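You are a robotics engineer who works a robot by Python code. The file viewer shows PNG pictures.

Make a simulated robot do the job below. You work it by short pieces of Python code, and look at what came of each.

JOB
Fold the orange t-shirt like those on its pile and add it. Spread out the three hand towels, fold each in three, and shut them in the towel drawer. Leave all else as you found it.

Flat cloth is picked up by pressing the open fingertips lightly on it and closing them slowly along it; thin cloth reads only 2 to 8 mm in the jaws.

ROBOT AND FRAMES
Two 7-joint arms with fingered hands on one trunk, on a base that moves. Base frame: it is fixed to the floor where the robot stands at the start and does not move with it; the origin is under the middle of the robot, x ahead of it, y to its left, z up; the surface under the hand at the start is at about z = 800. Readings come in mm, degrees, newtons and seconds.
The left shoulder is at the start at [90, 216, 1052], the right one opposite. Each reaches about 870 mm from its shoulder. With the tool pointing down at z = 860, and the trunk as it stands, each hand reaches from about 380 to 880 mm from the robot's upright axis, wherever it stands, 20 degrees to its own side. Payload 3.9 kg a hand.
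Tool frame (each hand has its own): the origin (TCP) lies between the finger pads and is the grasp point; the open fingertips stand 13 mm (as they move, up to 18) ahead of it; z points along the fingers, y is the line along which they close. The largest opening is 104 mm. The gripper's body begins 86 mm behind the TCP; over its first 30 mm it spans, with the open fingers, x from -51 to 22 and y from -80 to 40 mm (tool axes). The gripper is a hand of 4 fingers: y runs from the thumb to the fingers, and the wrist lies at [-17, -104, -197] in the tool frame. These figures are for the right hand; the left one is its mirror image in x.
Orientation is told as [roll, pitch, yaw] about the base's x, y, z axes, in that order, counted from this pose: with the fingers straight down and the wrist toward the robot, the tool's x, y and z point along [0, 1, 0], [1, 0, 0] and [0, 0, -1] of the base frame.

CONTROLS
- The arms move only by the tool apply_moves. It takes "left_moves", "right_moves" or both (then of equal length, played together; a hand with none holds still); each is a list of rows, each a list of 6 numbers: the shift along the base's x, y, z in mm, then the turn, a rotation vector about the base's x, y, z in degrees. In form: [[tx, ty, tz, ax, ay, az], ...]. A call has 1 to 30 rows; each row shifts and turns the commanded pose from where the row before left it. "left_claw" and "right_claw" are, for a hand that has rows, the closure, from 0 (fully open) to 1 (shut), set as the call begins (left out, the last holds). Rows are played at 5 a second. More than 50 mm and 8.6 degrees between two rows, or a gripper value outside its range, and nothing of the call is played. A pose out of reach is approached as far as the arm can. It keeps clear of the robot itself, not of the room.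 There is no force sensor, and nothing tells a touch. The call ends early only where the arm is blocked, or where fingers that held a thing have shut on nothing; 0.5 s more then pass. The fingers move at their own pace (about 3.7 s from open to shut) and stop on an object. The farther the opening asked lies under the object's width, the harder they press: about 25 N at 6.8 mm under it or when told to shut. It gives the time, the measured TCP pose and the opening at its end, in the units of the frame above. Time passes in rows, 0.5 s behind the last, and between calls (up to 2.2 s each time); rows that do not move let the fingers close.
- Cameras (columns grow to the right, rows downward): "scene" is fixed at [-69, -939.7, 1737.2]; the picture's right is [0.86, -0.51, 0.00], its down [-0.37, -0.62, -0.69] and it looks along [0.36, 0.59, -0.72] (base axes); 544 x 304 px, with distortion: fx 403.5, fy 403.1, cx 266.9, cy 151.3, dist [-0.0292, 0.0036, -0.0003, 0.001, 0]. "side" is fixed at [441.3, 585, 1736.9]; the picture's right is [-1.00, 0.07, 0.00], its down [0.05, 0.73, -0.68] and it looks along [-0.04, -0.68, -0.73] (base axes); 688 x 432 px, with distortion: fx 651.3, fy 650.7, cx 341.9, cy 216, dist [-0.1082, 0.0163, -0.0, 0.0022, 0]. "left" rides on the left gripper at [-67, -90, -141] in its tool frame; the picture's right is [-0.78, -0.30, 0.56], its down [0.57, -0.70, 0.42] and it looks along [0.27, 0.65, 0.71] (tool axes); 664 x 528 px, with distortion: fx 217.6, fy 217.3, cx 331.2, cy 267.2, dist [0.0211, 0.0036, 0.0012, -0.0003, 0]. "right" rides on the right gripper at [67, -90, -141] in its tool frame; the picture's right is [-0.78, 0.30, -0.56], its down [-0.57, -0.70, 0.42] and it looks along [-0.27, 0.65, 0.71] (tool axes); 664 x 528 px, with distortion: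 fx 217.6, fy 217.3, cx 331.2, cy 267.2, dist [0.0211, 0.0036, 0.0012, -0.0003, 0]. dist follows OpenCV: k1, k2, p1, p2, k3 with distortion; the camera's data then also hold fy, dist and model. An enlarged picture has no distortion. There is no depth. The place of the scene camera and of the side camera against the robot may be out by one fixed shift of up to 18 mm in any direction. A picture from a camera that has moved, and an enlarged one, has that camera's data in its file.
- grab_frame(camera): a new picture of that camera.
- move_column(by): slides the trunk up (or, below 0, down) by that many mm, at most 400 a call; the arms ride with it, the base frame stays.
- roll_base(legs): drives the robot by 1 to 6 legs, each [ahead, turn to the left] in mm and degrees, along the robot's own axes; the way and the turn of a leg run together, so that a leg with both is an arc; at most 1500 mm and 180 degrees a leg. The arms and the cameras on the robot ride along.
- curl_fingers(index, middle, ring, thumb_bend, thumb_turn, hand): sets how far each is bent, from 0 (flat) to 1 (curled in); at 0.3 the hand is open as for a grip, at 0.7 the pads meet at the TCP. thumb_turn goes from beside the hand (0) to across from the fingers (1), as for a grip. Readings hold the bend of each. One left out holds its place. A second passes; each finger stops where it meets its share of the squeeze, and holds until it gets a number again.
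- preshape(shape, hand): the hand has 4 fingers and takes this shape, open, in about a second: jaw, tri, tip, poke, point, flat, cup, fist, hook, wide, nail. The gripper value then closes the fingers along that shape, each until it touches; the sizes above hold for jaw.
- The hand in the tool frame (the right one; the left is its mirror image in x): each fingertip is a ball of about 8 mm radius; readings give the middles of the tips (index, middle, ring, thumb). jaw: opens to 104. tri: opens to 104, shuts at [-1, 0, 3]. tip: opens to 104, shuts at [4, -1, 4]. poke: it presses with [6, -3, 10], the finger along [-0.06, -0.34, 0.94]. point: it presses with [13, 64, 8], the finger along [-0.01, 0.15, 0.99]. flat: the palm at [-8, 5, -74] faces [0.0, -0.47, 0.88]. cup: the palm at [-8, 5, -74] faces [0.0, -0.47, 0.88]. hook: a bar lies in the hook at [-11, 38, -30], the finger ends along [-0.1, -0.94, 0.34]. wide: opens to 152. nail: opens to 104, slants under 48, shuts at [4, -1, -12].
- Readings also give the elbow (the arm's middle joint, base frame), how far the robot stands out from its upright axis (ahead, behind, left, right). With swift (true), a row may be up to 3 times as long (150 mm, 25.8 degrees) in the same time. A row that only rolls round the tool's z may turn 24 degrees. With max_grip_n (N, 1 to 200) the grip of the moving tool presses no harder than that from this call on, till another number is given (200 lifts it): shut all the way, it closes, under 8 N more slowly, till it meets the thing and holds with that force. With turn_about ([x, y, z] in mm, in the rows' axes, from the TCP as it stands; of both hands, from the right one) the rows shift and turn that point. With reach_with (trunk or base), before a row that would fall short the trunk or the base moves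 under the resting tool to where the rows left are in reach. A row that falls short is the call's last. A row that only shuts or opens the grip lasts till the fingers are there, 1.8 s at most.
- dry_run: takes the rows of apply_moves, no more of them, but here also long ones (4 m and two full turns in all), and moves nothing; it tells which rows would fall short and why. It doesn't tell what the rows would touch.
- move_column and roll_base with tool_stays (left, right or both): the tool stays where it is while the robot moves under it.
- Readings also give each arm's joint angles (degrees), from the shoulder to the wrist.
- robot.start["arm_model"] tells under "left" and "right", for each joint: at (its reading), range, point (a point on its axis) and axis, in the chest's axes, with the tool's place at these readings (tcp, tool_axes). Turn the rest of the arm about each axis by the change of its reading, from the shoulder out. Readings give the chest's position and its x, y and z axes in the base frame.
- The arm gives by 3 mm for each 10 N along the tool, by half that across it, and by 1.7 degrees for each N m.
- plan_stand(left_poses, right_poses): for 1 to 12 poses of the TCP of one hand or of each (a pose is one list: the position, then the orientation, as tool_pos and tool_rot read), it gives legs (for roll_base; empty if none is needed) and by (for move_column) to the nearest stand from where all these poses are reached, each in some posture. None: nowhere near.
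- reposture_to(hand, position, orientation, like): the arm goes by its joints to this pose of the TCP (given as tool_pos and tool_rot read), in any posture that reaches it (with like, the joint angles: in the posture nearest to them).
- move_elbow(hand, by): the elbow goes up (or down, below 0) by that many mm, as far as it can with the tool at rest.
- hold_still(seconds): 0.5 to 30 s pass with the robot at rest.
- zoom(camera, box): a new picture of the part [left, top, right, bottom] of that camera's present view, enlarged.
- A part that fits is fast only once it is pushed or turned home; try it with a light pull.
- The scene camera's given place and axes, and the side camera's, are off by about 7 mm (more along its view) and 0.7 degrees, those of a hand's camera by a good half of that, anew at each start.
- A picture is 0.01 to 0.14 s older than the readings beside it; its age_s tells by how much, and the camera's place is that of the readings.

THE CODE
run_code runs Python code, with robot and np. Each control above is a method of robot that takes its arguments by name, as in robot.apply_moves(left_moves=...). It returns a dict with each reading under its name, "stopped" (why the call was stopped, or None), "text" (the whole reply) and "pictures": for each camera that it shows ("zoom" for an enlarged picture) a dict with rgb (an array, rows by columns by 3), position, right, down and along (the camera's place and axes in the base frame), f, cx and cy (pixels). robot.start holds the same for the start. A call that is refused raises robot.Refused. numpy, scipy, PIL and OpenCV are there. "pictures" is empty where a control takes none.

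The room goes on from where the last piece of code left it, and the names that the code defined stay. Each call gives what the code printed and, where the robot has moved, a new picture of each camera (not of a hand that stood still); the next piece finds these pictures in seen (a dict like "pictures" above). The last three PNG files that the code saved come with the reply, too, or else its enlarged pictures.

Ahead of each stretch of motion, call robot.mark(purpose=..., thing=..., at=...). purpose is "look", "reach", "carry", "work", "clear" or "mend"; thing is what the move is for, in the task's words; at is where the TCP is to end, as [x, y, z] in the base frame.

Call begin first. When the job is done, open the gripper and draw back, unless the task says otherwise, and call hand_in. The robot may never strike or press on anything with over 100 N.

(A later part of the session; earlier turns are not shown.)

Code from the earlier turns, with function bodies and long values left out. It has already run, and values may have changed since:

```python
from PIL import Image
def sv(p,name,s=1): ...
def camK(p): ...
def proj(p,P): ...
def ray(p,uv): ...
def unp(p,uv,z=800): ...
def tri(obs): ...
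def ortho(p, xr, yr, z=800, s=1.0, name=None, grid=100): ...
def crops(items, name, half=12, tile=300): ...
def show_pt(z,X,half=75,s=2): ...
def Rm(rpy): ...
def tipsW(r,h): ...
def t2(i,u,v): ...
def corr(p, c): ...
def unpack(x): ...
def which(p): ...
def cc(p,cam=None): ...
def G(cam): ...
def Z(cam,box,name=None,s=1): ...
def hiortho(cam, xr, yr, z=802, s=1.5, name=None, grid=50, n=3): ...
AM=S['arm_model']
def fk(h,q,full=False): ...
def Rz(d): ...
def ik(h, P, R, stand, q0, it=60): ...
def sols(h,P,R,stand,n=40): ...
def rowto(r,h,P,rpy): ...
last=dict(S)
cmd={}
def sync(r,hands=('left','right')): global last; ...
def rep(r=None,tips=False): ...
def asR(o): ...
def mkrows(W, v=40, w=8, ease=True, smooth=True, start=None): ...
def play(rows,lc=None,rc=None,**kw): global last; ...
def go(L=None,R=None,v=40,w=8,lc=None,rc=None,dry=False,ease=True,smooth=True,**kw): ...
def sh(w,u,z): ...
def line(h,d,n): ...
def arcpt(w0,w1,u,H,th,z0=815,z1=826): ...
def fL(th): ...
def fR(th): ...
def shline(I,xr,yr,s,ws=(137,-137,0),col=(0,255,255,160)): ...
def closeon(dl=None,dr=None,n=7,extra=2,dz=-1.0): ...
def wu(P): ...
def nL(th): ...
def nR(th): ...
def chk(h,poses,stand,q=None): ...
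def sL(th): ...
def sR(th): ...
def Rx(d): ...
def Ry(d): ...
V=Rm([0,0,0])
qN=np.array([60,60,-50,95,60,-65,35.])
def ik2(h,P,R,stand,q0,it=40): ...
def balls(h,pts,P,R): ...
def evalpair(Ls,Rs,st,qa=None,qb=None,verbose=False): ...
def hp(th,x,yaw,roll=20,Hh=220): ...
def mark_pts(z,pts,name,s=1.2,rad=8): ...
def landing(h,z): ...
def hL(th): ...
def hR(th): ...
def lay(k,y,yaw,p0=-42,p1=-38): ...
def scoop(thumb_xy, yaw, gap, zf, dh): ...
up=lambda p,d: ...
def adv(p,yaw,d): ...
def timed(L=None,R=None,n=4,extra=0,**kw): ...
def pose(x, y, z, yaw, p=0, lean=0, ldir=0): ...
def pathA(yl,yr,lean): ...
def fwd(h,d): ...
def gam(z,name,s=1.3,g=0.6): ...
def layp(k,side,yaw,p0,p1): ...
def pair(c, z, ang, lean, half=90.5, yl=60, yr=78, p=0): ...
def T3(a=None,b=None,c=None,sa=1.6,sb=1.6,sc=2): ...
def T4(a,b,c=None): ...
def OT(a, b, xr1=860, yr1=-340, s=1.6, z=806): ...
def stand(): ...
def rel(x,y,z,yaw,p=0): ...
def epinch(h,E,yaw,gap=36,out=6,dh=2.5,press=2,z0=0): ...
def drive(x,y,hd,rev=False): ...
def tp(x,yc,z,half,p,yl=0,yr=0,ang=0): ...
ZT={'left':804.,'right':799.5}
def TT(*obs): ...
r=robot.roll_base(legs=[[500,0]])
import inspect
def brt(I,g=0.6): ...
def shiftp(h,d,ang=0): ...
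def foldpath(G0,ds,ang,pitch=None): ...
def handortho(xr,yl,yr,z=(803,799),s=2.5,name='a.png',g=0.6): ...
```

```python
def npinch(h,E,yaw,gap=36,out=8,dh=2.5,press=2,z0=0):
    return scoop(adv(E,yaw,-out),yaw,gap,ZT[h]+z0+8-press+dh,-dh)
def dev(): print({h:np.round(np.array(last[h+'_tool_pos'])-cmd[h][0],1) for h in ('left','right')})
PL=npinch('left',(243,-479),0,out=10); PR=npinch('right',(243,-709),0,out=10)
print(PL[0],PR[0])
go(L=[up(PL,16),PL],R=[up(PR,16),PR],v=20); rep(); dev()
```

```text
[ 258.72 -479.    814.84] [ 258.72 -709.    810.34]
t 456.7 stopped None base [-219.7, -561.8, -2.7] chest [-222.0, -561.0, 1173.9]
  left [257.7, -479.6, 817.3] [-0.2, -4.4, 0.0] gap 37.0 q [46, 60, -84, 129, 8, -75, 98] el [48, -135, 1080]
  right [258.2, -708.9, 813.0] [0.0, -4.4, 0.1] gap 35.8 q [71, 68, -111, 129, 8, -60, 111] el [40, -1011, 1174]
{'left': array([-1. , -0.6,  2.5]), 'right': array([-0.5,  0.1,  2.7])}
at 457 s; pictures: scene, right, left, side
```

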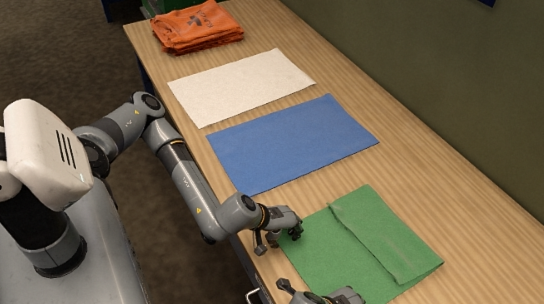

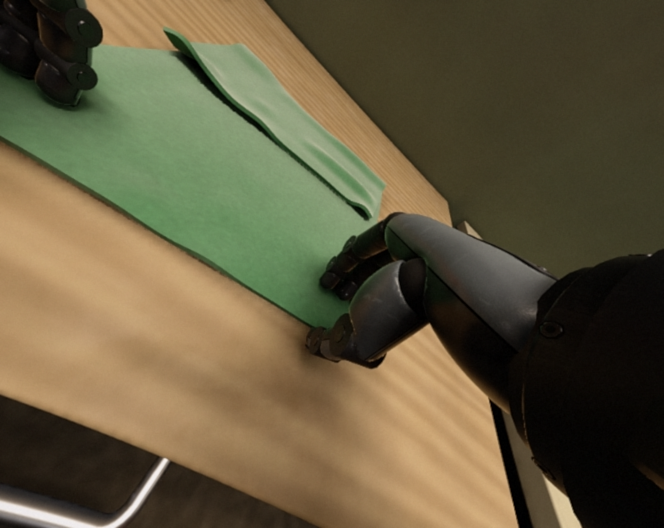

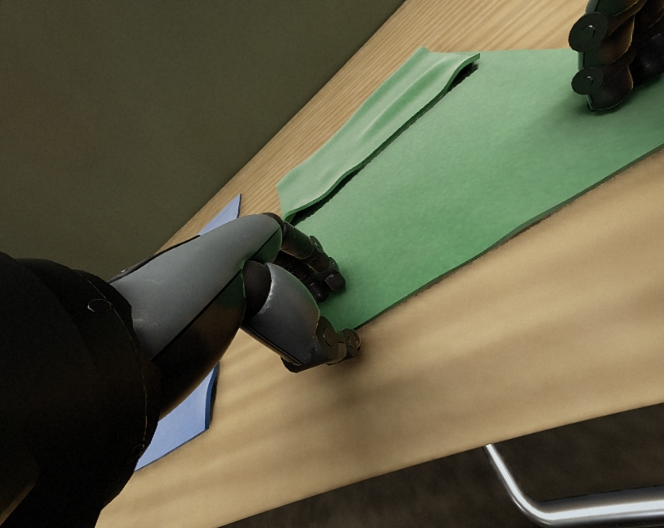

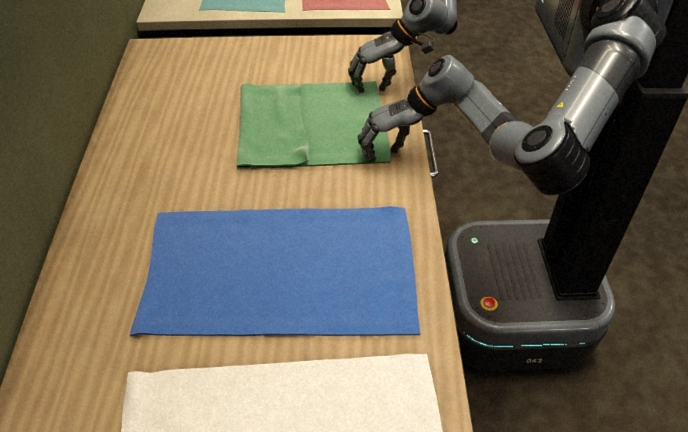

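```python
closeon(8,8,n=6,extra=2,dz=0)
robot.mark(purpose='work',thing='green hand towel: second fold',at=[530,-594,830])
G0={h:cmd[h] for h in cmd}
go(L=[shiftp('left',(22,0,55))],R=[shiftp('right',(22,0,55))],v=22); rep()
Z('side',[200,40,520,240],'a.png')
```

```text
t 460.1 stopped None base [-219.7, -561.8, -2.7] chest [-220.8, -561.0, 1174.5]
  left [287.9, -479.3, 870.8] [-0.2, -4.2, 0.1] gap 0.0 q [52, 63, -79, 131, 19, -76, 94] el [61, -134, 1108]
  right [287.9, -708.7, 866.0] [0.1, -4.3, 0.0] gap 0.0 q [77, 71, -106, 131, 20, -59, 104] el [37, -1013, 1203]
at 460 s; pictures: scene, right, left, side, a.png
```

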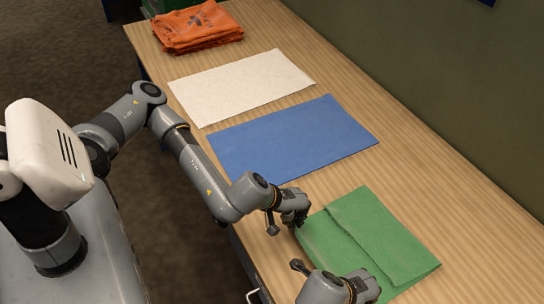

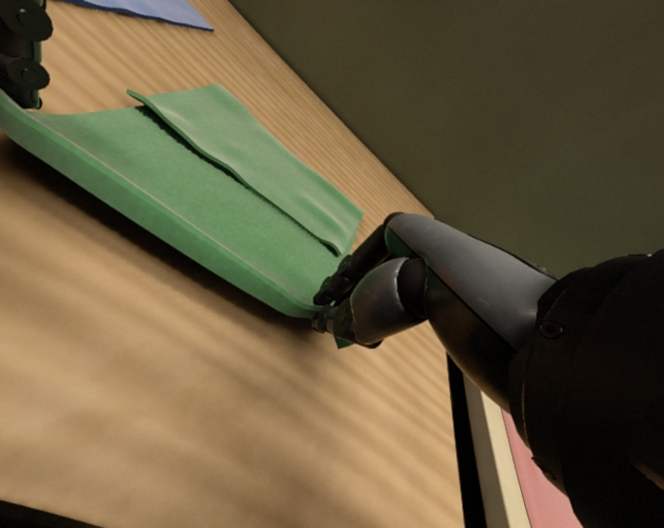

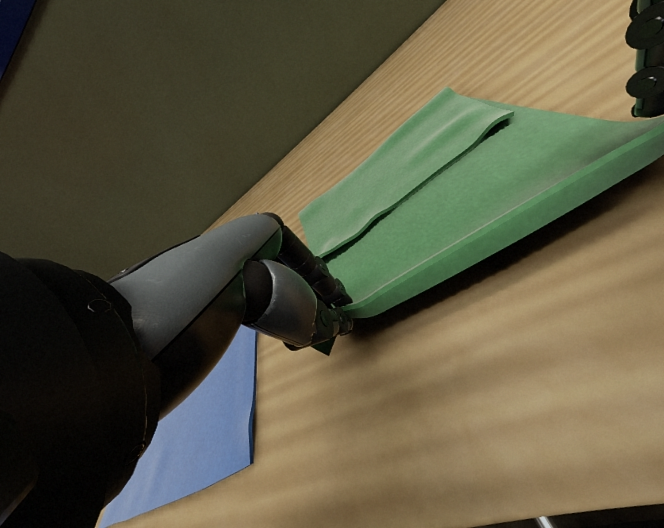

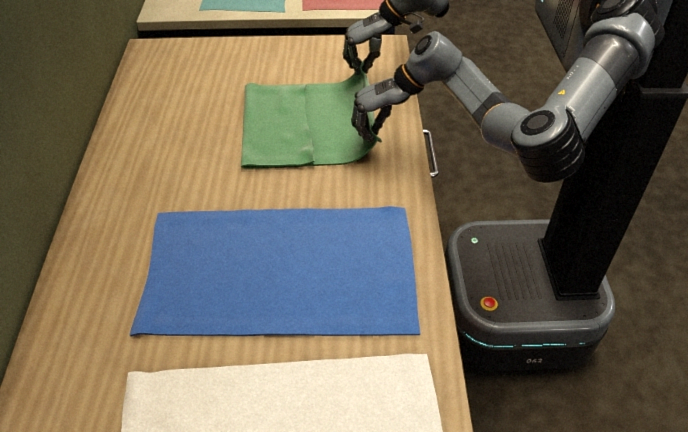

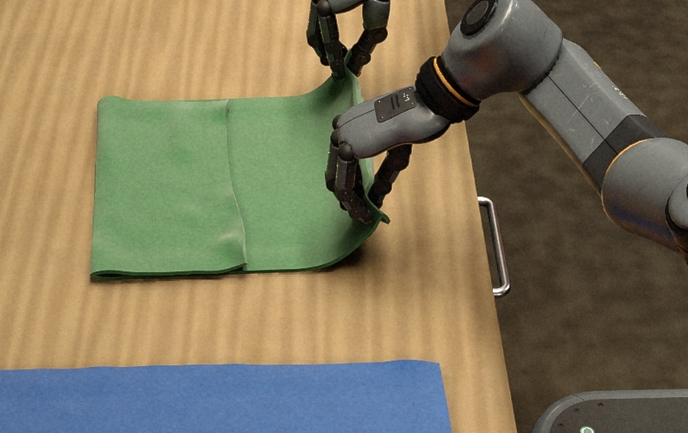

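```python
hiortho('side',(300,650),(-800,-400),808,1.6,'c.png',50,3)
W=foldpath(G0,[(70,0,100,4),(130,0,116,8),(200,0,72,10),(246,0,20,9)],0)
go(L=W['left'],R=W['right'],v=28,dry=True)
go(L=W['left'],R=W['right'],v=28); rep()
hiortho('side',(300,650),(-800,-400),812,1.8,'a.png',50,3)
hiortho('scene',(300,650),(-800,-400),812,1.8,'b.png',50,3)
```

```text
12 rows: every row is in reach
left fingertips at the last pose, as now bent (base frame): [[517.0, -487.0, 830.0], [517.0, -469.0, 830.0], [513.0, -451.0, 834.0], [502.0, -479.0, 832.0]]
right fingertips at the last pose, as now bent (base frame): [[516.0, -702.0, 825.0], [516.0, -720.0, 826.0], [512.0, -738.0, 830.0], [501.0, -709.0, 828.0]]
t 463.0 stopped None base [-219.7, -561.8, -2.7] chest [-221.0, -561.2, 1175.9]
  left [512.2, -479.6, 835.6] [-0.1, 5.0, 0.1] gap 0.0 q [66, 35, -75, 69, 49, -57, 61] el [142, -264, 1102]
  right [511.5, -707.9, 831.1] [0.1, 4.9, 0.0] gap 0.0 q [81, 37, -102, 68, 68, -41, 64] el [135, -876, 1168]
at 463 s; pictures: scene, right, left, side, c.png, a.png, b.png
```

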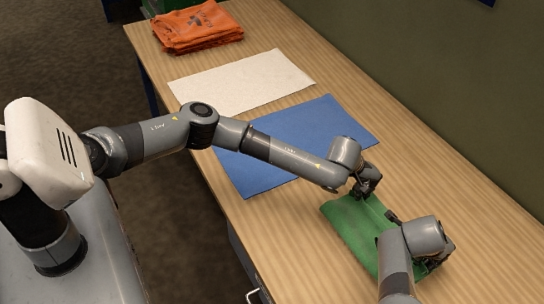

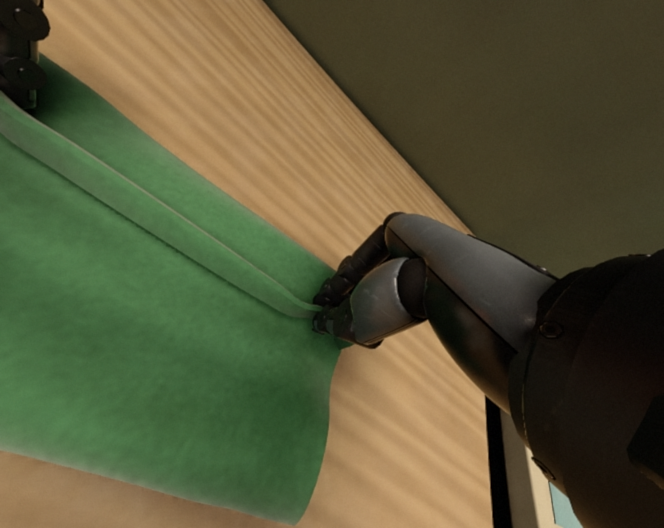

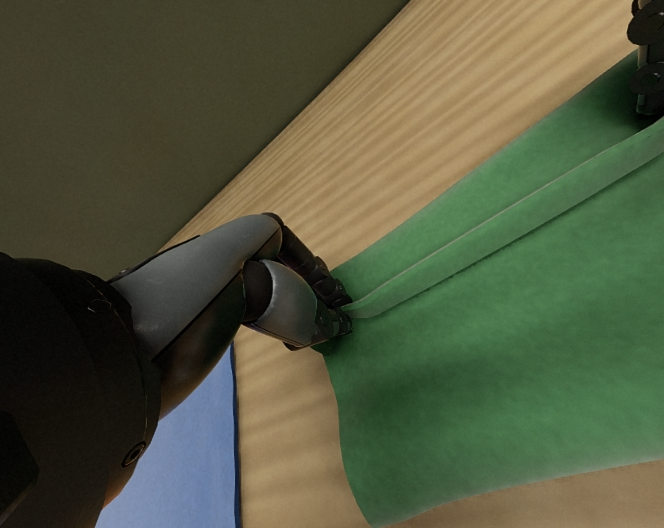

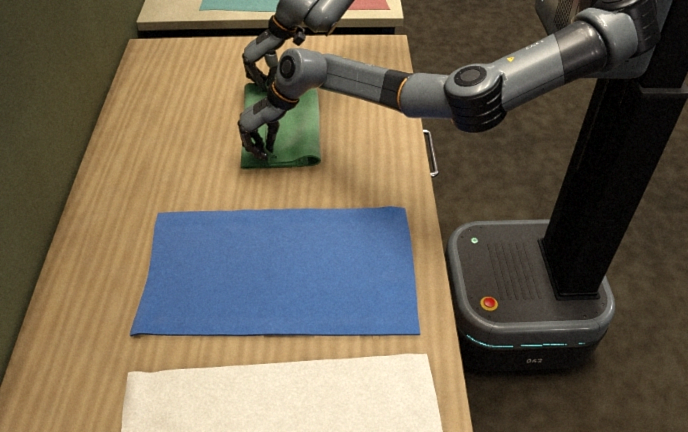

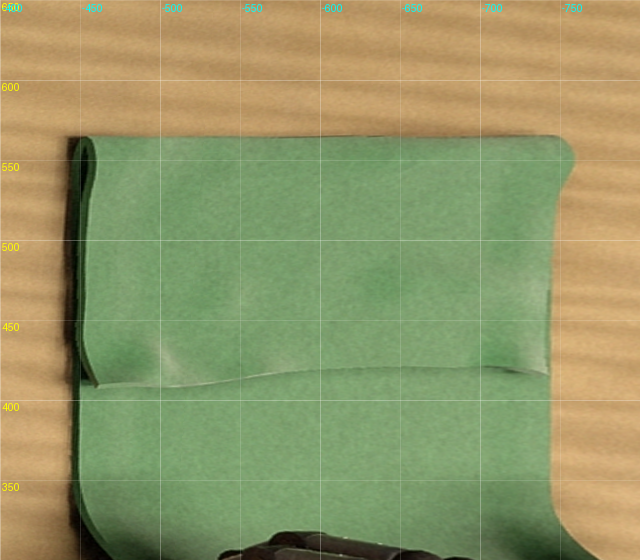

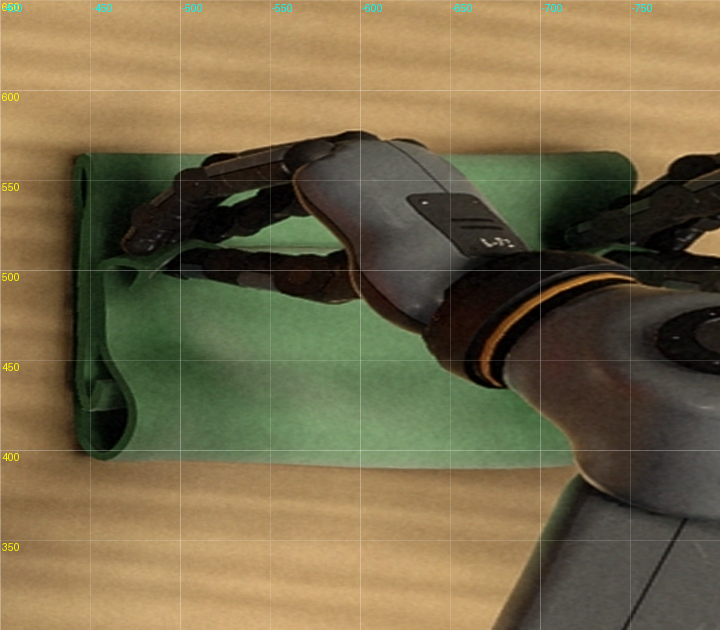

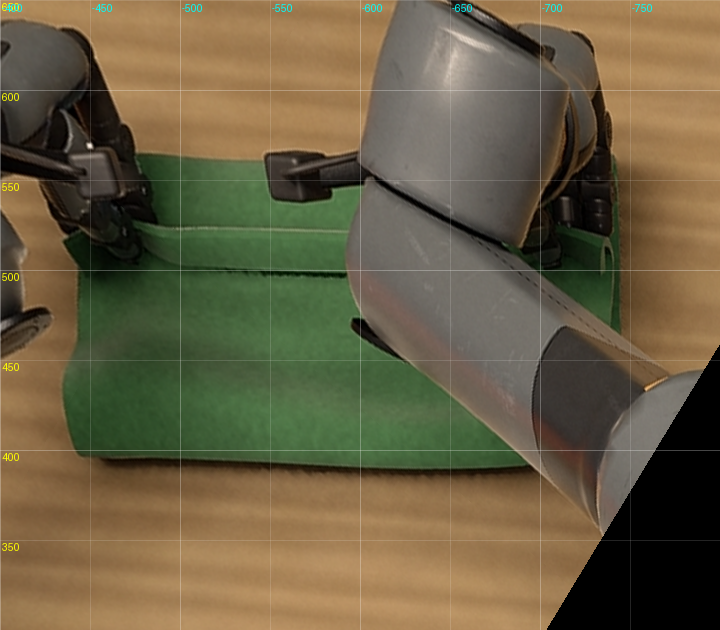

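```python
play({'left':line('left',[8,0,-2],2),'right':line('right',[12,0,-2],2)})
robot.mark(purpose='clear',thing='green hand towel',at=[545,-594,890])
play({h:line(h,fwd(h,14)+[0,0,4],6) for h in ('left','right')},lc=1-36/104,rc=1-36/104)
play({h:line(h,fwd(h,8)+[0,0,55],3) for h in ('left','right')}); rep()
hiortho('side',(300,650),(-800,-400),812,1.8,'a.png',50,3)
hiortho('scene',(300,650),(-800,-400),812,1.8,'b.png',50,3)
```

```text
t 466.5 stopped None base [-219.7, -561.8, -2.7] chest [-220.8, -561.1, 1173.7]
  left [542.1, -478.8, 892.5] [-0.1, 5.0, 0.1] gap 36.2 q [73, 34, -73, 63, 57, -59, 54] el [155, -281, 1131]
  right [545.5, -708.6, 887.5] [0.0, 4.9, -0.1] gap 36.5 q [86, 34, -98, 59, 78, -45, 51] el [143, -853, 1184]
at 466 s; pictures: scene, right, left, side, a.png, b.png
```

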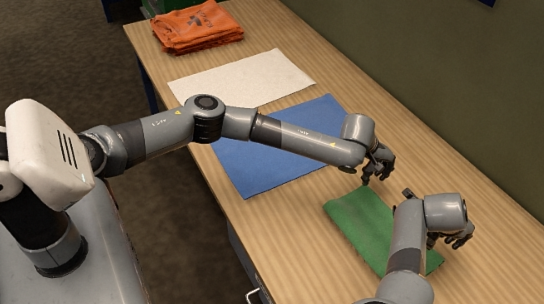

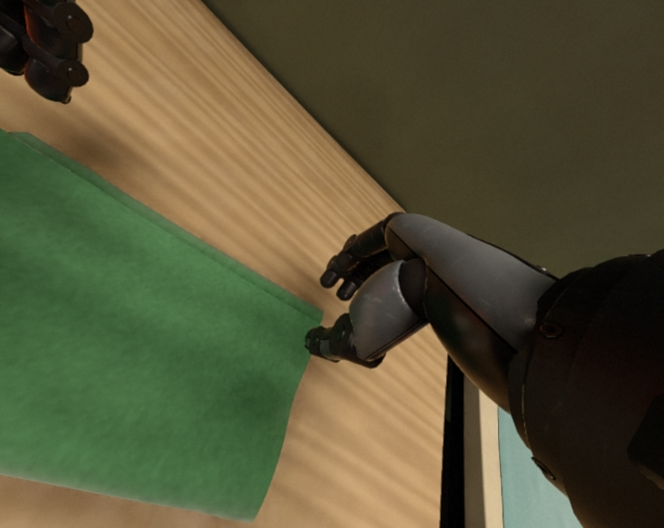

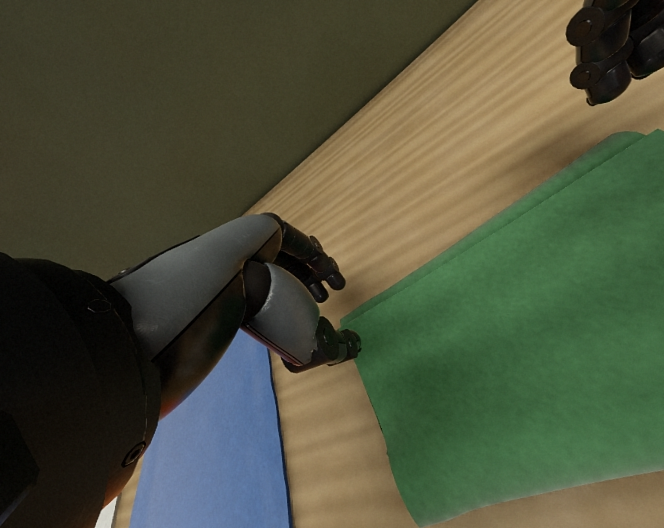

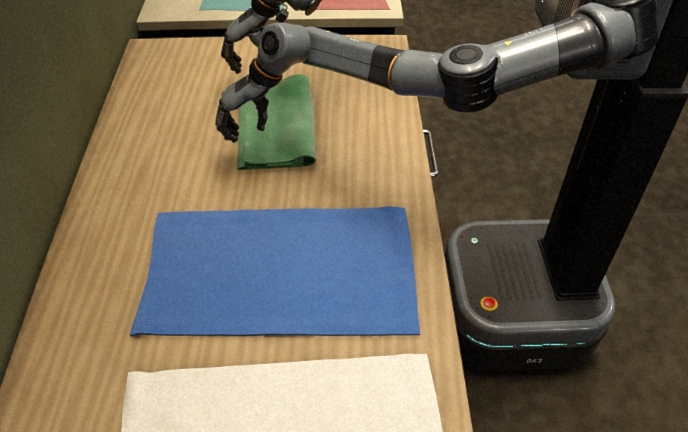

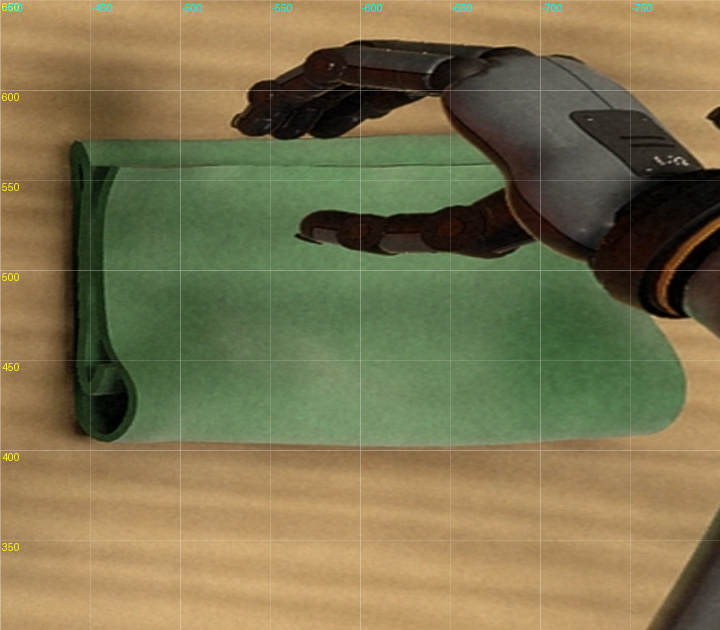

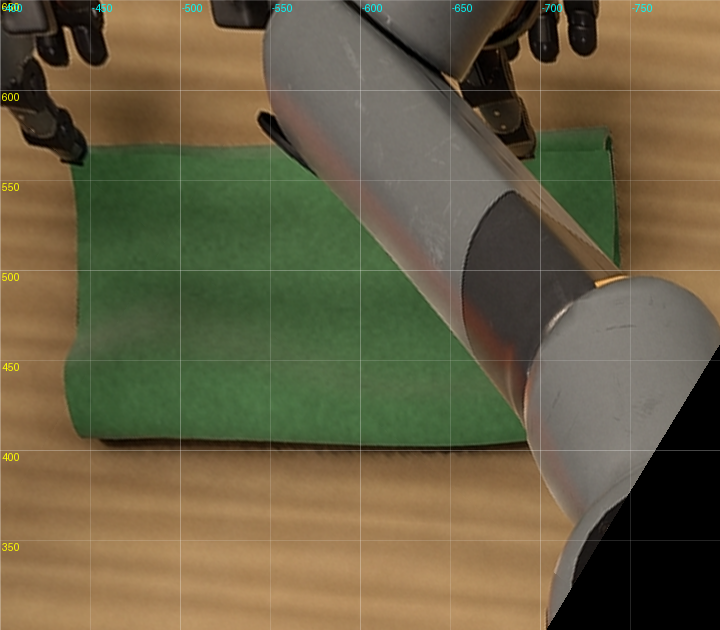

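```python
print(qN, AM['right']['range'])
q,e,m,pts=ik2('right',*cmd['right'],stand(),last['right_joint angles']); print(pts.round())
for cz in (1175,1100,1030):
  for bx in (-560,-620):
    for p in (-45,-60):
        out=[];q=np.array(last['right_joint angles'],float)
        for x in (120,-30,-190):
            q,e,m,pts=ik2('right',[x,-595+(120-x)*0.052,703],Rz(-3)@Ry(p)@V,(bx,-544,-2.7,cz),q)
            out.append('%s e%.0f m%.0f'%(q.round().astype(int),e,m))
        print(cz,bx,p,' | '.join(out))
```

```text
[ 60.  60. -50.  95.  60. -65.  35.] [[-66.0, 170.0], [-23.0, 147.0], [-147.0, 147.0], [2.0, 144.0], [-164.0, 164.0], [-115.0, 115.0], [-172.0, 172.0]]
[[-157. -718. 1174.]
 [-141. -785. 1186.]
 [ -63. -812. 1160.]
 [ 130. -849. 1104.]
 [ 235. -810. 1087.]
 [ 460. -726. 1092.]
 [ 489. -726. 1046.]]
1175 -560 -45 [ 40  14 -81  43 -57 -52 136] e0 m36 | [ 25  26 -82  75 -61 -69 124] e0 m46 | [  8  30 -87  89 -75 -81 120] e0 m34
1175 -560 -60 [ 41  -1 -87  13 -71 -62 160] e0 m11 | [ 24  19 -84  59 -76 -78 137] e0 m35 | [  7  24 -85  74 -90 -87 130] e0 m28
1175 -620 -45 [  51   -4 -117    6  -31  -41  158] e2 m4 | [ 31  22 -82  65 -58 -64 127] e0 m45 | [ 15  29 -86  85 -68 -78 121] e0 m37
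1175 -620 -60 [  52    0 -125   17  -29  -58  162] e49 m10 | [ 31  15 -84  48 -73 -72 142] e0 m30 | [ 14  23 -85  70 -84 -84 132] e0 m31
1100 -560 -45 [ 41  24 -77  65 -48 -56 121] e0 m47 | [ 27  32 -81  92 -55 -73 113] e0 m42 | [  8  35 -85 105 -73 -83 108] e0 m32
1100 -560 -60 [ 41  18 -81  51 -66 -64 138] e0 m34 | [ 26  28 -82  79 -72 -78 125] e0 m37 | [  7  31 -84  93 -89 -87 118] e0 m28
1100 -620 -45 [ 47  16 -77  46 -48 -48 127] e0 m39 | [ 32  29 -78  83 -51 -67 115] e0 m48 | [ 16  34 -84 101 -65 -80 109] e0 m35
1100 -620 -60 [ 48   8 -82  27 -66 -57 149] e0 m23 | [ 32  25 -81  70 -69 -73 129] e0 m42 | [ 14  30 -83  89 -82 -84 120] e0 m31
1030 -560 -45 [ 43  30 -74  79 -40 -60 110] e0 m53 | [ 29  37 -78 105 -49 -76 104] e0 m39 | [  8  37 -83 118 -71 -85  98] e0 m26
1030 -560 -60 [ 42  26 -78  69 -59 -65 126] e0 m46 | [ 27  34 -80  94 -68 -78 115] e0 m37 | [  8  36 -84 107 -87 -86 108] e0 m29
1030 -620 -45 [ 49  24 -74  64 -39 -52 114] e0 m47 | [ 35  34 -76  96 -44 -70 105] e0 m45 | [ 17  37 -81 114 -62 -83  99] e0 m30
1030 -620 -60 [ 48  20 -78  52 -59 -58 133] e0 m39 | [ 34  31 -79  86 -63 -74 119] e0 m41 | [ 15  35 -82 104 -79 -84 109] e0 m31
at 466 s; pictures: none, as the robot has not moved
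```

```python
robot.mark(purpose='reach',thing='towel drawer: handle',at=[120,-595,703])
r=robot.roll_base(legs=[[-305,0]]); sync(r); rep()
PLc=G('left');PRc=G('right');PS=G('side');PSc=G('scene')
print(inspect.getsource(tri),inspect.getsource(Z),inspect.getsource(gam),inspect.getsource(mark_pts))
hp=np.array([[125,-516,703],[116,-666,703]])
for n,p in (('left',PLc),('right',PRc),('side',PS),('scene',PSc)): print(n,proj(p,hp).round())
```

```text
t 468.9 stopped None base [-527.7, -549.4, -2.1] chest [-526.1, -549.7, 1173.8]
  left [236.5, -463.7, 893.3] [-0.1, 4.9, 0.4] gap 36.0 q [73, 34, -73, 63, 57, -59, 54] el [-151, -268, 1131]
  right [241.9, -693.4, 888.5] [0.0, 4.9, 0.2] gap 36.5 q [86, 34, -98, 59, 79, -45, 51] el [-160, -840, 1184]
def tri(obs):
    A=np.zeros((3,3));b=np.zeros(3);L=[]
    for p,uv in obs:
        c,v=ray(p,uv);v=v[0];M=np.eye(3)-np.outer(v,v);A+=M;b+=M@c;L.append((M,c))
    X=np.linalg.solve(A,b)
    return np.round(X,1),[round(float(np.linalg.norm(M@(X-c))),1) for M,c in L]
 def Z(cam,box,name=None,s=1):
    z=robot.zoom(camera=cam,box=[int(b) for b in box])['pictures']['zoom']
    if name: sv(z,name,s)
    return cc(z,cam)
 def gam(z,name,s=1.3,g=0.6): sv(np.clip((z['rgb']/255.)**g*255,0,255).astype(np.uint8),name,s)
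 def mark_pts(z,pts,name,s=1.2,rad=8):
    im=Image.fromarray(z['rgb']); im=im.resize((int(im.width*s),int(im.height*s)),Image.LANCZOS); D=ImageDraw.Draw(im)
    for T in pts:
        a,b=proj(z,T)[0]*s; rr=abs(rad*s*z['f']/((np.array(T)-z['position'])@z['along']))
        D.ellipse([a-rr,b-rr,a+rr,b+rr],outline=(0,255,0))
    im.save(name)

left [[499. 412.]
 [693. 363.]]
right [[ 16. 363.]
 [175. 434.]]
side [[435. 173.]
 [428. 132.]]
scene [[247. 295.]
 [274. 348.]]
at 469 s; pictures: scene, right, left, side
```

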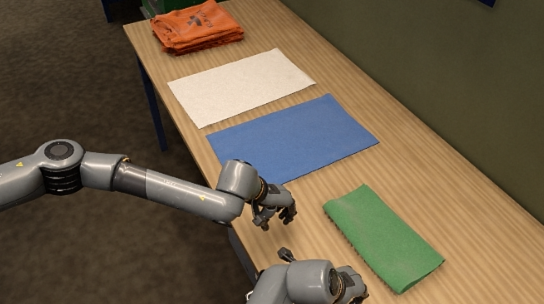

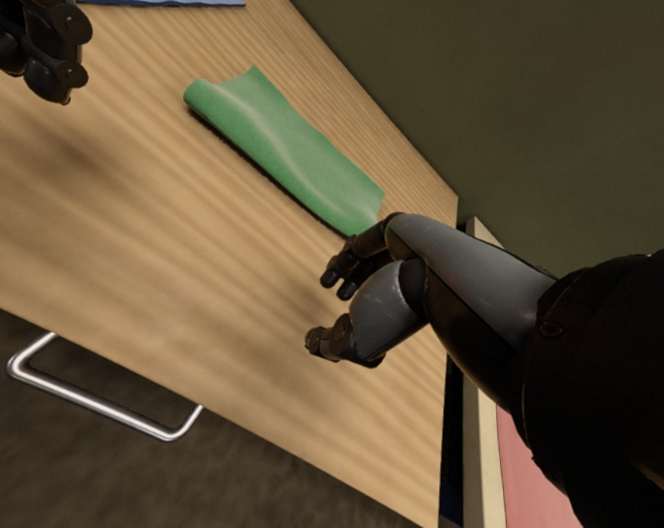

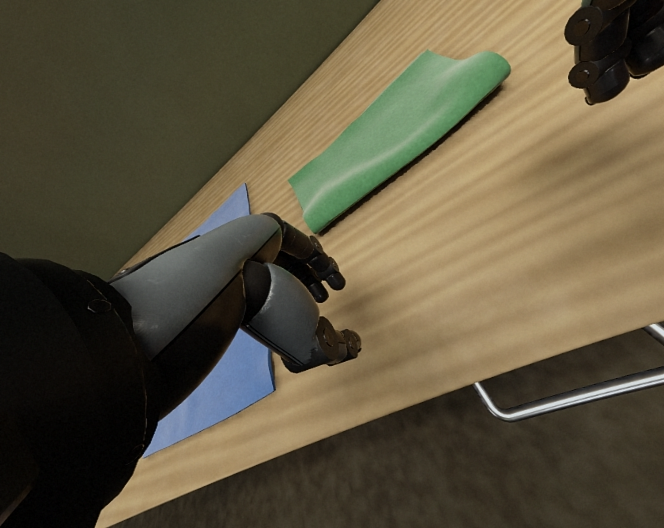

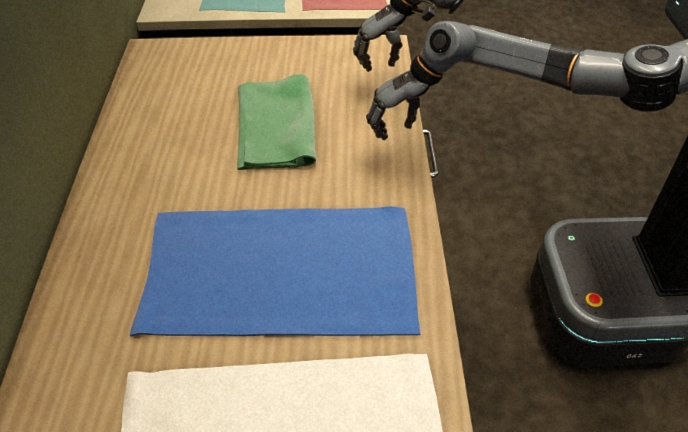

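```python
print(tri([(PLc,(503,416)),(PRc,(13,368))]), tri([(PLc,(503,416)),(PRc,(13,368)),(PS,(436,174))]), tri([(PRc,(172,438)),(PS,(429,132))]))
print(unp(PRc,(13,368),703),unp(PRc,(172,438),703),unp(PRc,(90,404),703))
z=Z('side',[390,100,480,200],'a.png')
Rh=Rz(-3)@Ry(-47)@V
Hb=np.array([119,-592,703.])
ap=Rh[:,2]
Wr=[(np.array([120,-650,875.]),Rz(-2)@Ry(-18)@V),(Hb-ap*75,Rh)]
rows,poses=go(R=Wr,v=40,dry=True)
Ls=[cmd['left']]*len(poses['right'][0]); Rs=list(zip(*poses['right']))
evalpair(Ls,Rs,stand(),last['left_joint angles'],last['right_joint angles'],True)
```

```text
(array([ 120.7, -516.7,  699.6]), [0.1, 0.1]) (array([ 121.4, -516.8,  699.2]), [0.9, 0.6, 1.5]) (array([ 113.5, -665.7,  703.7]), [1.2, 1.2])
[[ 121.3 -517.8  703. ]] [[ 112.2 -665.6  703. ]] [[ 115.3 -583.5  703. ]]
9 rows: every row is in reach
right fingertips at the last pose, as now bent (base frame): [[86.0, -581.0, 770.0], [85.0, -601.0, 770.0], [81.0, -622.0, 773.0], [49.0, -588.0, 732.0]]
 L [ 236 -464  893] [ 67  30 -61  61  48 -64  50] e0 elz1102 | R [ 224 -689  888] [ 64  32 -61  66  46 -61  48] e0 elz1094 | m36 clr33
 L [ 236 -464  893] [ 67  30 -61  61  48 -64  49] e0 elz1102 | R [ 188 -679  886] [ 57  39 -61  83  35 -62  59] e0 elz1075 | m36 clr47
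 L [ 236 -464  893] [ 67  30 -61  61  48 -64  49] e0 elz1102 | R [ 154 -667  883] [ 51  42 -62  94  22 -63  70] e0 elz1058 | m36 clr79
 L [ 236 -464  893] [ 67  30 -61  61  48 -64  49] e0 elz1101 | R [ 123 -652  876] [ 46  43 -64 102   7 -65  79] e0 elz1038 | m36 clr93
 L [ 236 -464  893] [ 67  30 -61  61  48 -64  49] e0 elz1101 | R [ 103 -638  863] [ 41  42 -67 103  -9 -65  87] e0 elz1017 | m36 clr109
 L [ 236 -464  893] [ 67  30 -61  61  48 -64  49] e0 elz1101 | R [  85 -623  837] [ 36  39 -71 100 -25 -65  95] e0 elz993 | m36 clr136
 L [ 236 -464  893] [ 67  30 -60  61  48 -64  49] e0 elz1101 | R [  73 -609  805] [ 33  35 -74  92 -39 -65 105] e0 elz972 | m36 clr168
 L [ 236 -464  893] [ 67  30 -60  61  48 -64  49] e0 elz1100 | R [  66 -596  771] [ 32  30 -78  82 -51 -66 115] e0 elz956 | m36 clr199
 L [ 236 -464  893] [ 67  30 -60  61  47 -64  49] e0 elz1100 | R [  64 -589  754] [ 31  27 -80  76 -56 -67 120] e0 elz949 | m36 clr205
at 469 s; pictures: scene, side, a.png
```

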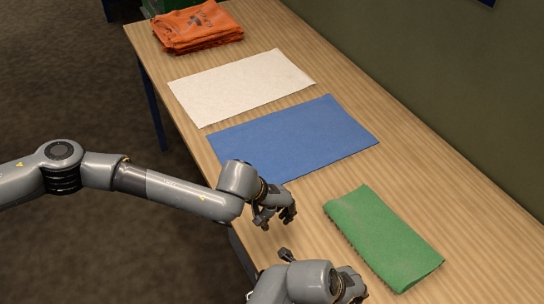

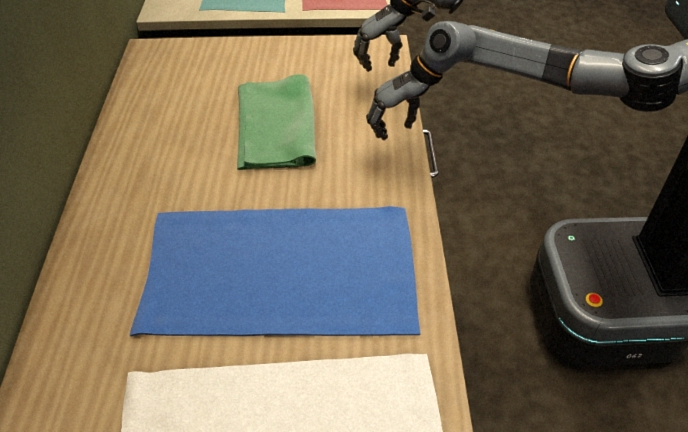

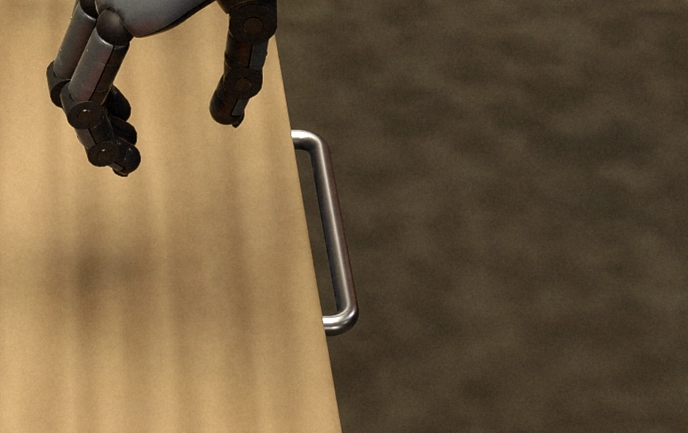

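```python
Hb=np.array([115,-586,701.])
Wr=[(np.array([120,-650,875.]),Rz(-2)@Ry(-18)@V),(Hb-ap*55,Rh)]
go(R=Wr,v=40,rc=1-42/104); rep()
p=G('right'); mark_pts(p,[[121,-516.7,700],[113,-665.7,701],[115,-591,701]],'a.png',1.4,6)
```

```text
t 471.2 stopped None base [-527.6, -549.4, -2.1] chest [-525.0, -550.0, 1173.5]
  left [237.3, -463.8, 892.5] [-0.1, 5.0, 0.4] gap 36.0 q [73, 34, -73, 63, 57, -59, 54] el [-151, -268, 1131]
  right [75.3, -584.0, 737.7] [0.2, -47.3, -3.0] gap 41.5 q [57, 24, -114, 74, -29, -81, 140] el [-212, -839, 1023]
at 471 s; pictures: scene, right, side, a.png
```

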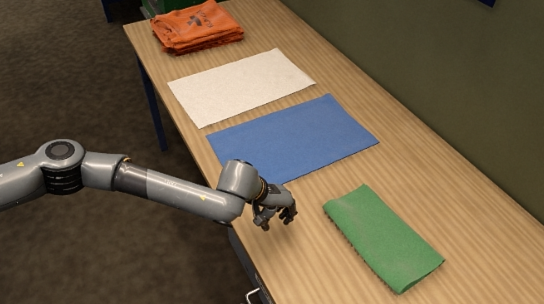

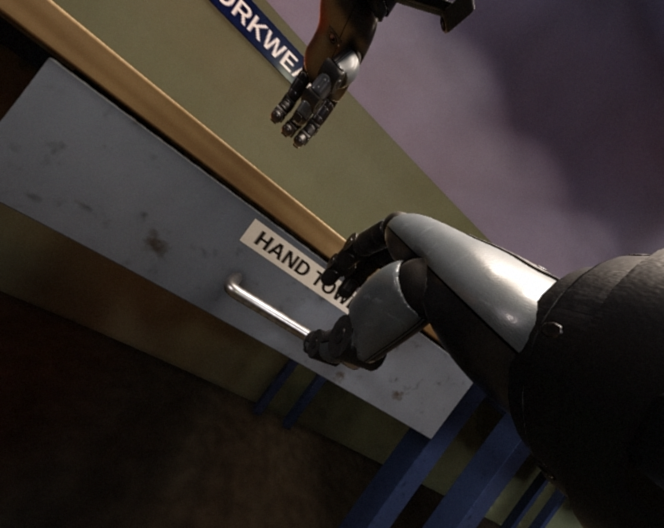

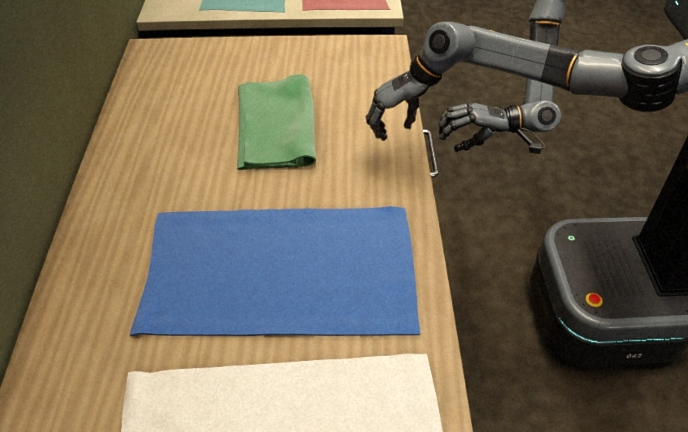

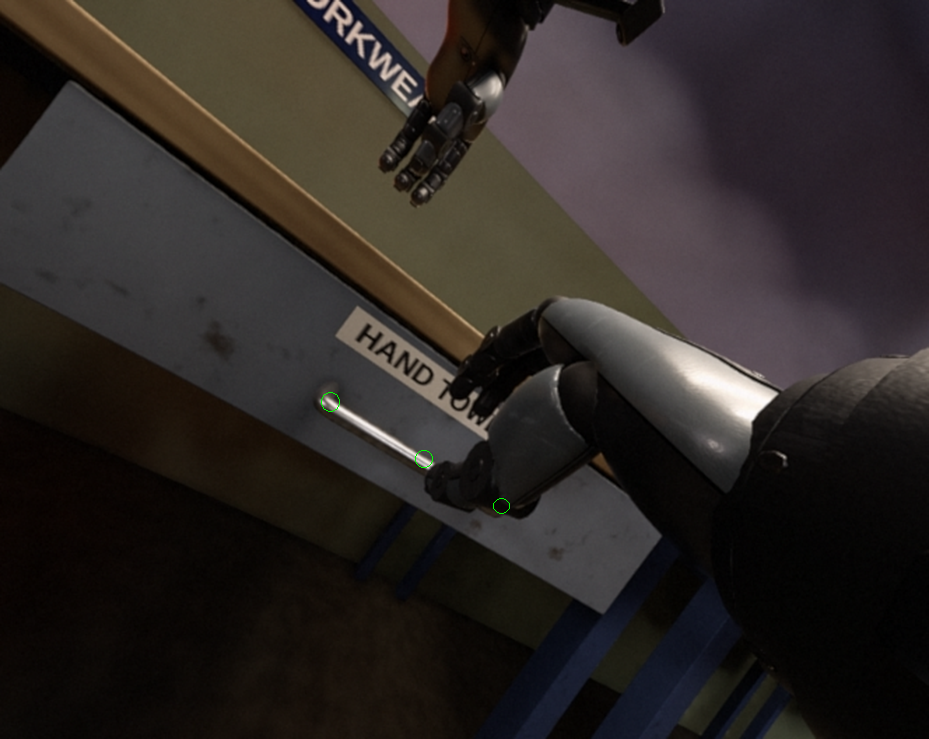

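```python
def onplane(p,uv,P0,n):
    c,v=ray(p,uv); v=v[0]; return c+v*((np.array(P0)-c)@n)/(v@n)
nrm=Rz(-3)@np.array([1,0,0.])
for uv in [(50,58),(473,384),(431,439),(0,188),(235,278)]: print(uv,onplane(p,uv,[163,-591,700],nrm).round())
Hb=np.array([115,-586,699.5])
go(R=[(Hb+ap*3,Rh)],v=22)
play({'right':np.zeros((1,6))},rc=1); play({'right':np.zeros((2,6))}) if last['right_opening']>20 else None
rep(tips=True); dev()
```

```text
(50, 58) [ 178. -303.  767.]
(473, 384) [ 148. -884.  751.]
(431, 439) [ 148. -882.  645.]
(0, 188) [ 177. -324.  656.]
(235, 278) [ 167. -512.  693.]
Traceback (most recent call last):
  File "code198", line 7, in <module>
    play({'right':np.zeros((1,6))},rc=1); play({'right':np.zeros((2,6))}) if last['right_opening']>20 else None
                                                                             ~~~~^^^^^^^^^^^^^^^^^
KeyError: 'right_opening'
at 475 s; pictures: scene, right, side
```

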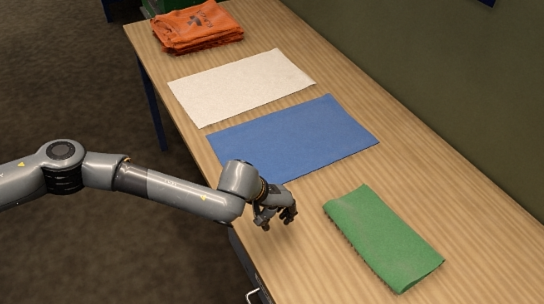

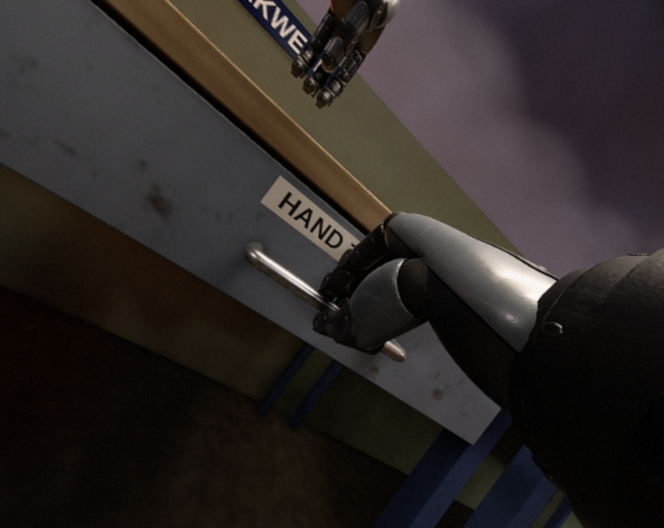

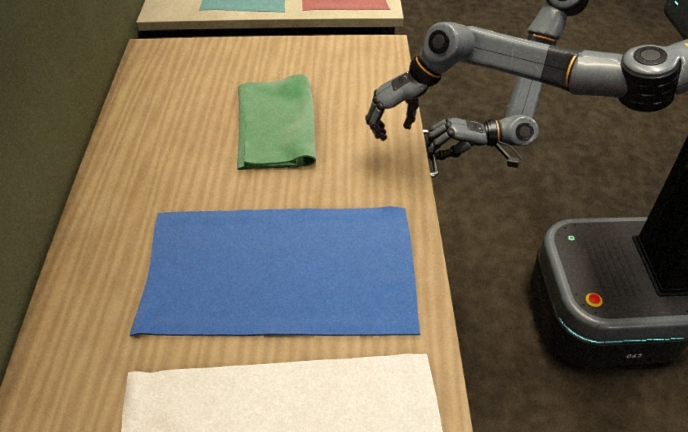

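```python
rep(tips=True); dev(); print([k for k in last.keys()])
robot.mark(purpose='work',thing='towel drawer: pull open',at=[-160,-572,697])
H0=cmd['right']
go(R=[(H0[0]-nrm*200,H0[1])],v=20); rep(); dev()
```

```text
t 474.9 stopped None base [-527.6, -549.4, -2.1] chest [-523.9, -549.9, 1173.7]
  left [238.1, -463.8, 891.5] [-0.1, 5.1, 0.4] gap 36.0 q [73, 34, -73, 63, 57, -59, 54] el [-151, -268, 1131]
     bend [0.56, 0.56, 0.56, 0.57, 1.0] tips [[-8.7, 26.4, 3.4], [12.0, 26.1, 4.5], [32.0, 25.3, -0.2], [0.1, -27.1, 2.6]] cmd [ 236.5 -463.7  893.3]
  right [119.0, -586.1, 695.1] [0.0, -47.0, -2.7] gap 1.2 q [54, 16, -115, 53, -29, -70, 146] el [-223, -801, 998]
     bend [0.71, 0.7, 0.7, 0.67, 1.0] tips [[7.4, 6.5, 4.0], [-11.6, 6.1, 3.9], [-29.7, 8.3, 0.7], [-0.2, -11.5, 3.4]] cmd [ 117.2 -586.1  697.5]
{'left': array([ 1.6, -0.1, -1.8]), 'right': array([ 1.8,  0. , -2.4])}
['stopped', 'text', 'time', 'left_tool_pos', 'left_tool_rot', 'left_finger_gap', 'left_shape', 'left_bend', 'left_fingertips', 'left_joint angles', 'left_elbow', 'right_tool_pos', 'right_tool_rot', 'right_finger_gap', 'right_shape', 'right_bend', 'right_fingertips', 'right_joint angles', 'right_elbow', "right joints allow a turn about the tool's z of", 'trunk travel left (down, up)', 'robot x, y, heading', 'stands out', 'chest position', 'chest axes', 'pictures']
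t 477.6 stopped None base [-527.6, -549.4, -2.1] chest [-523.8, -549.5, 1174.0]
  left [238.1, -463.4, 891.6] [-0.1, 5.1, 0.4] gap 36.0 q [73, 34, -73, 63, 57, -59, 54] el [-151, -268, 1131]
  right [-81.0, -575.6, 693.8] [-0.3, -46.8, -2.6] gap 1.2 q [43, 23, -118, 83, -39, -98, 137] el [-264, -849, 968]
{'left': array([ 1.6,  0.3, -1.7]), 'right': array([ 1.5,  0. , -3.7])}
at 478 s; pictures: scene, right, side
```

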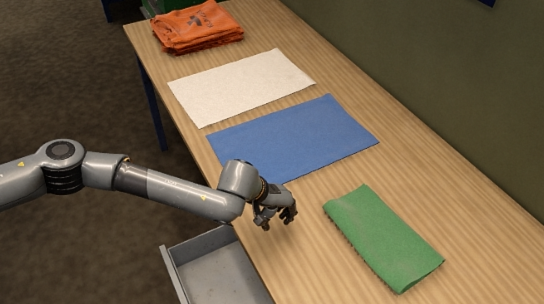

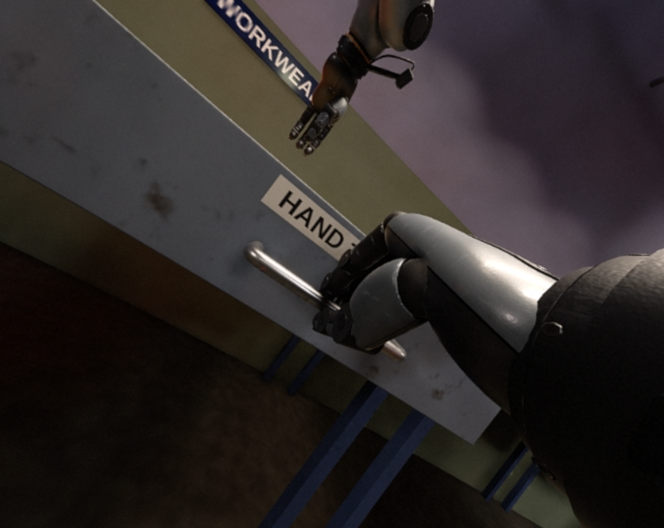

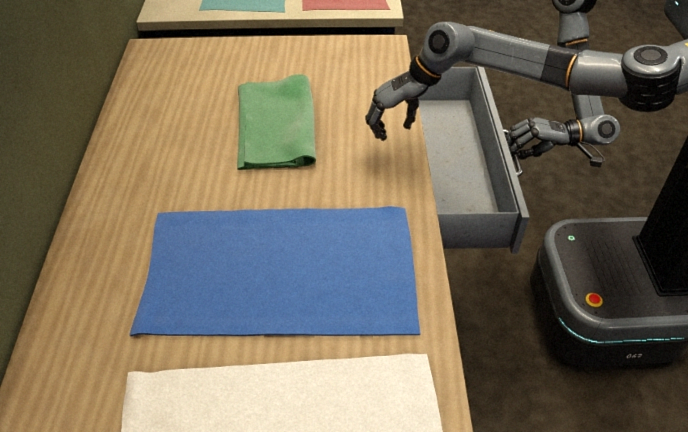

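```python
for k,(d,pp) in enumerate(((255,3),(305,6))):
    tgt=(H0[0]-nrm*d+[0,0,-2],Rz(-3)@Ry(pp)@Rz(3)@H0[1])
    r=go(R=[tgt],v=11,ease=False); rep(); dev()
    if r['stopped'] or abs(last['right_tool_pos'][0]-cmd['right'][0][0])>5: break
hiortho('side',(-250,300),(-950,-250),760,1.3,'a.png',50,3)
hiortho('side',(-250,300),(-950,-250),660,1.3,'b.png',50,3)
```

```text
t 479.1 stopped None base [-527.6, -549.4, -2.2] chest [-524.2, -549.9, 1173.7]
  left [237.8, -463.8, 891.6] [-0.1, 5.0, 0.4] gap 36.0 q [73, 34, -73, 63, 57, -59, 54] el [-151, -268, 1131]
  right [-135.4, -573.1, 692.7] [-0.3, -44.0, -2.3] gap 1.5 q [37, 24, -117, 88, -44, -101, 132] el [-288, -860, 952]
{'left': array([ 1.3, -0.1, -1.7]), 'right': array([ 2.1, -0.3, -2.8])}
t 480.5 stopped None base [-527.6, -549.4, -2.1] chest [-523.9, -549.9, 1173.6]
  left [238.1, -463.7, 891.5] [-0.1, 5.1, 0.4] gap 36.0 q [73, 34, -73, 63, 57, -59, 54] el [-151, -268, 1131]
  right [-185.2, -570.5, 691.9] [-0.4, -41.0, -2.4] gap 1.2 q [29, 26, -114, 92, -50, -101, 127] el [-327, -873, 933]
{'left': array([ 1.6,  0. , -1.8]), 'right': array([ 2.2, -0.3, -3.6])}
at 481 s; pictures: scene, right, side, a.png, b.png
```

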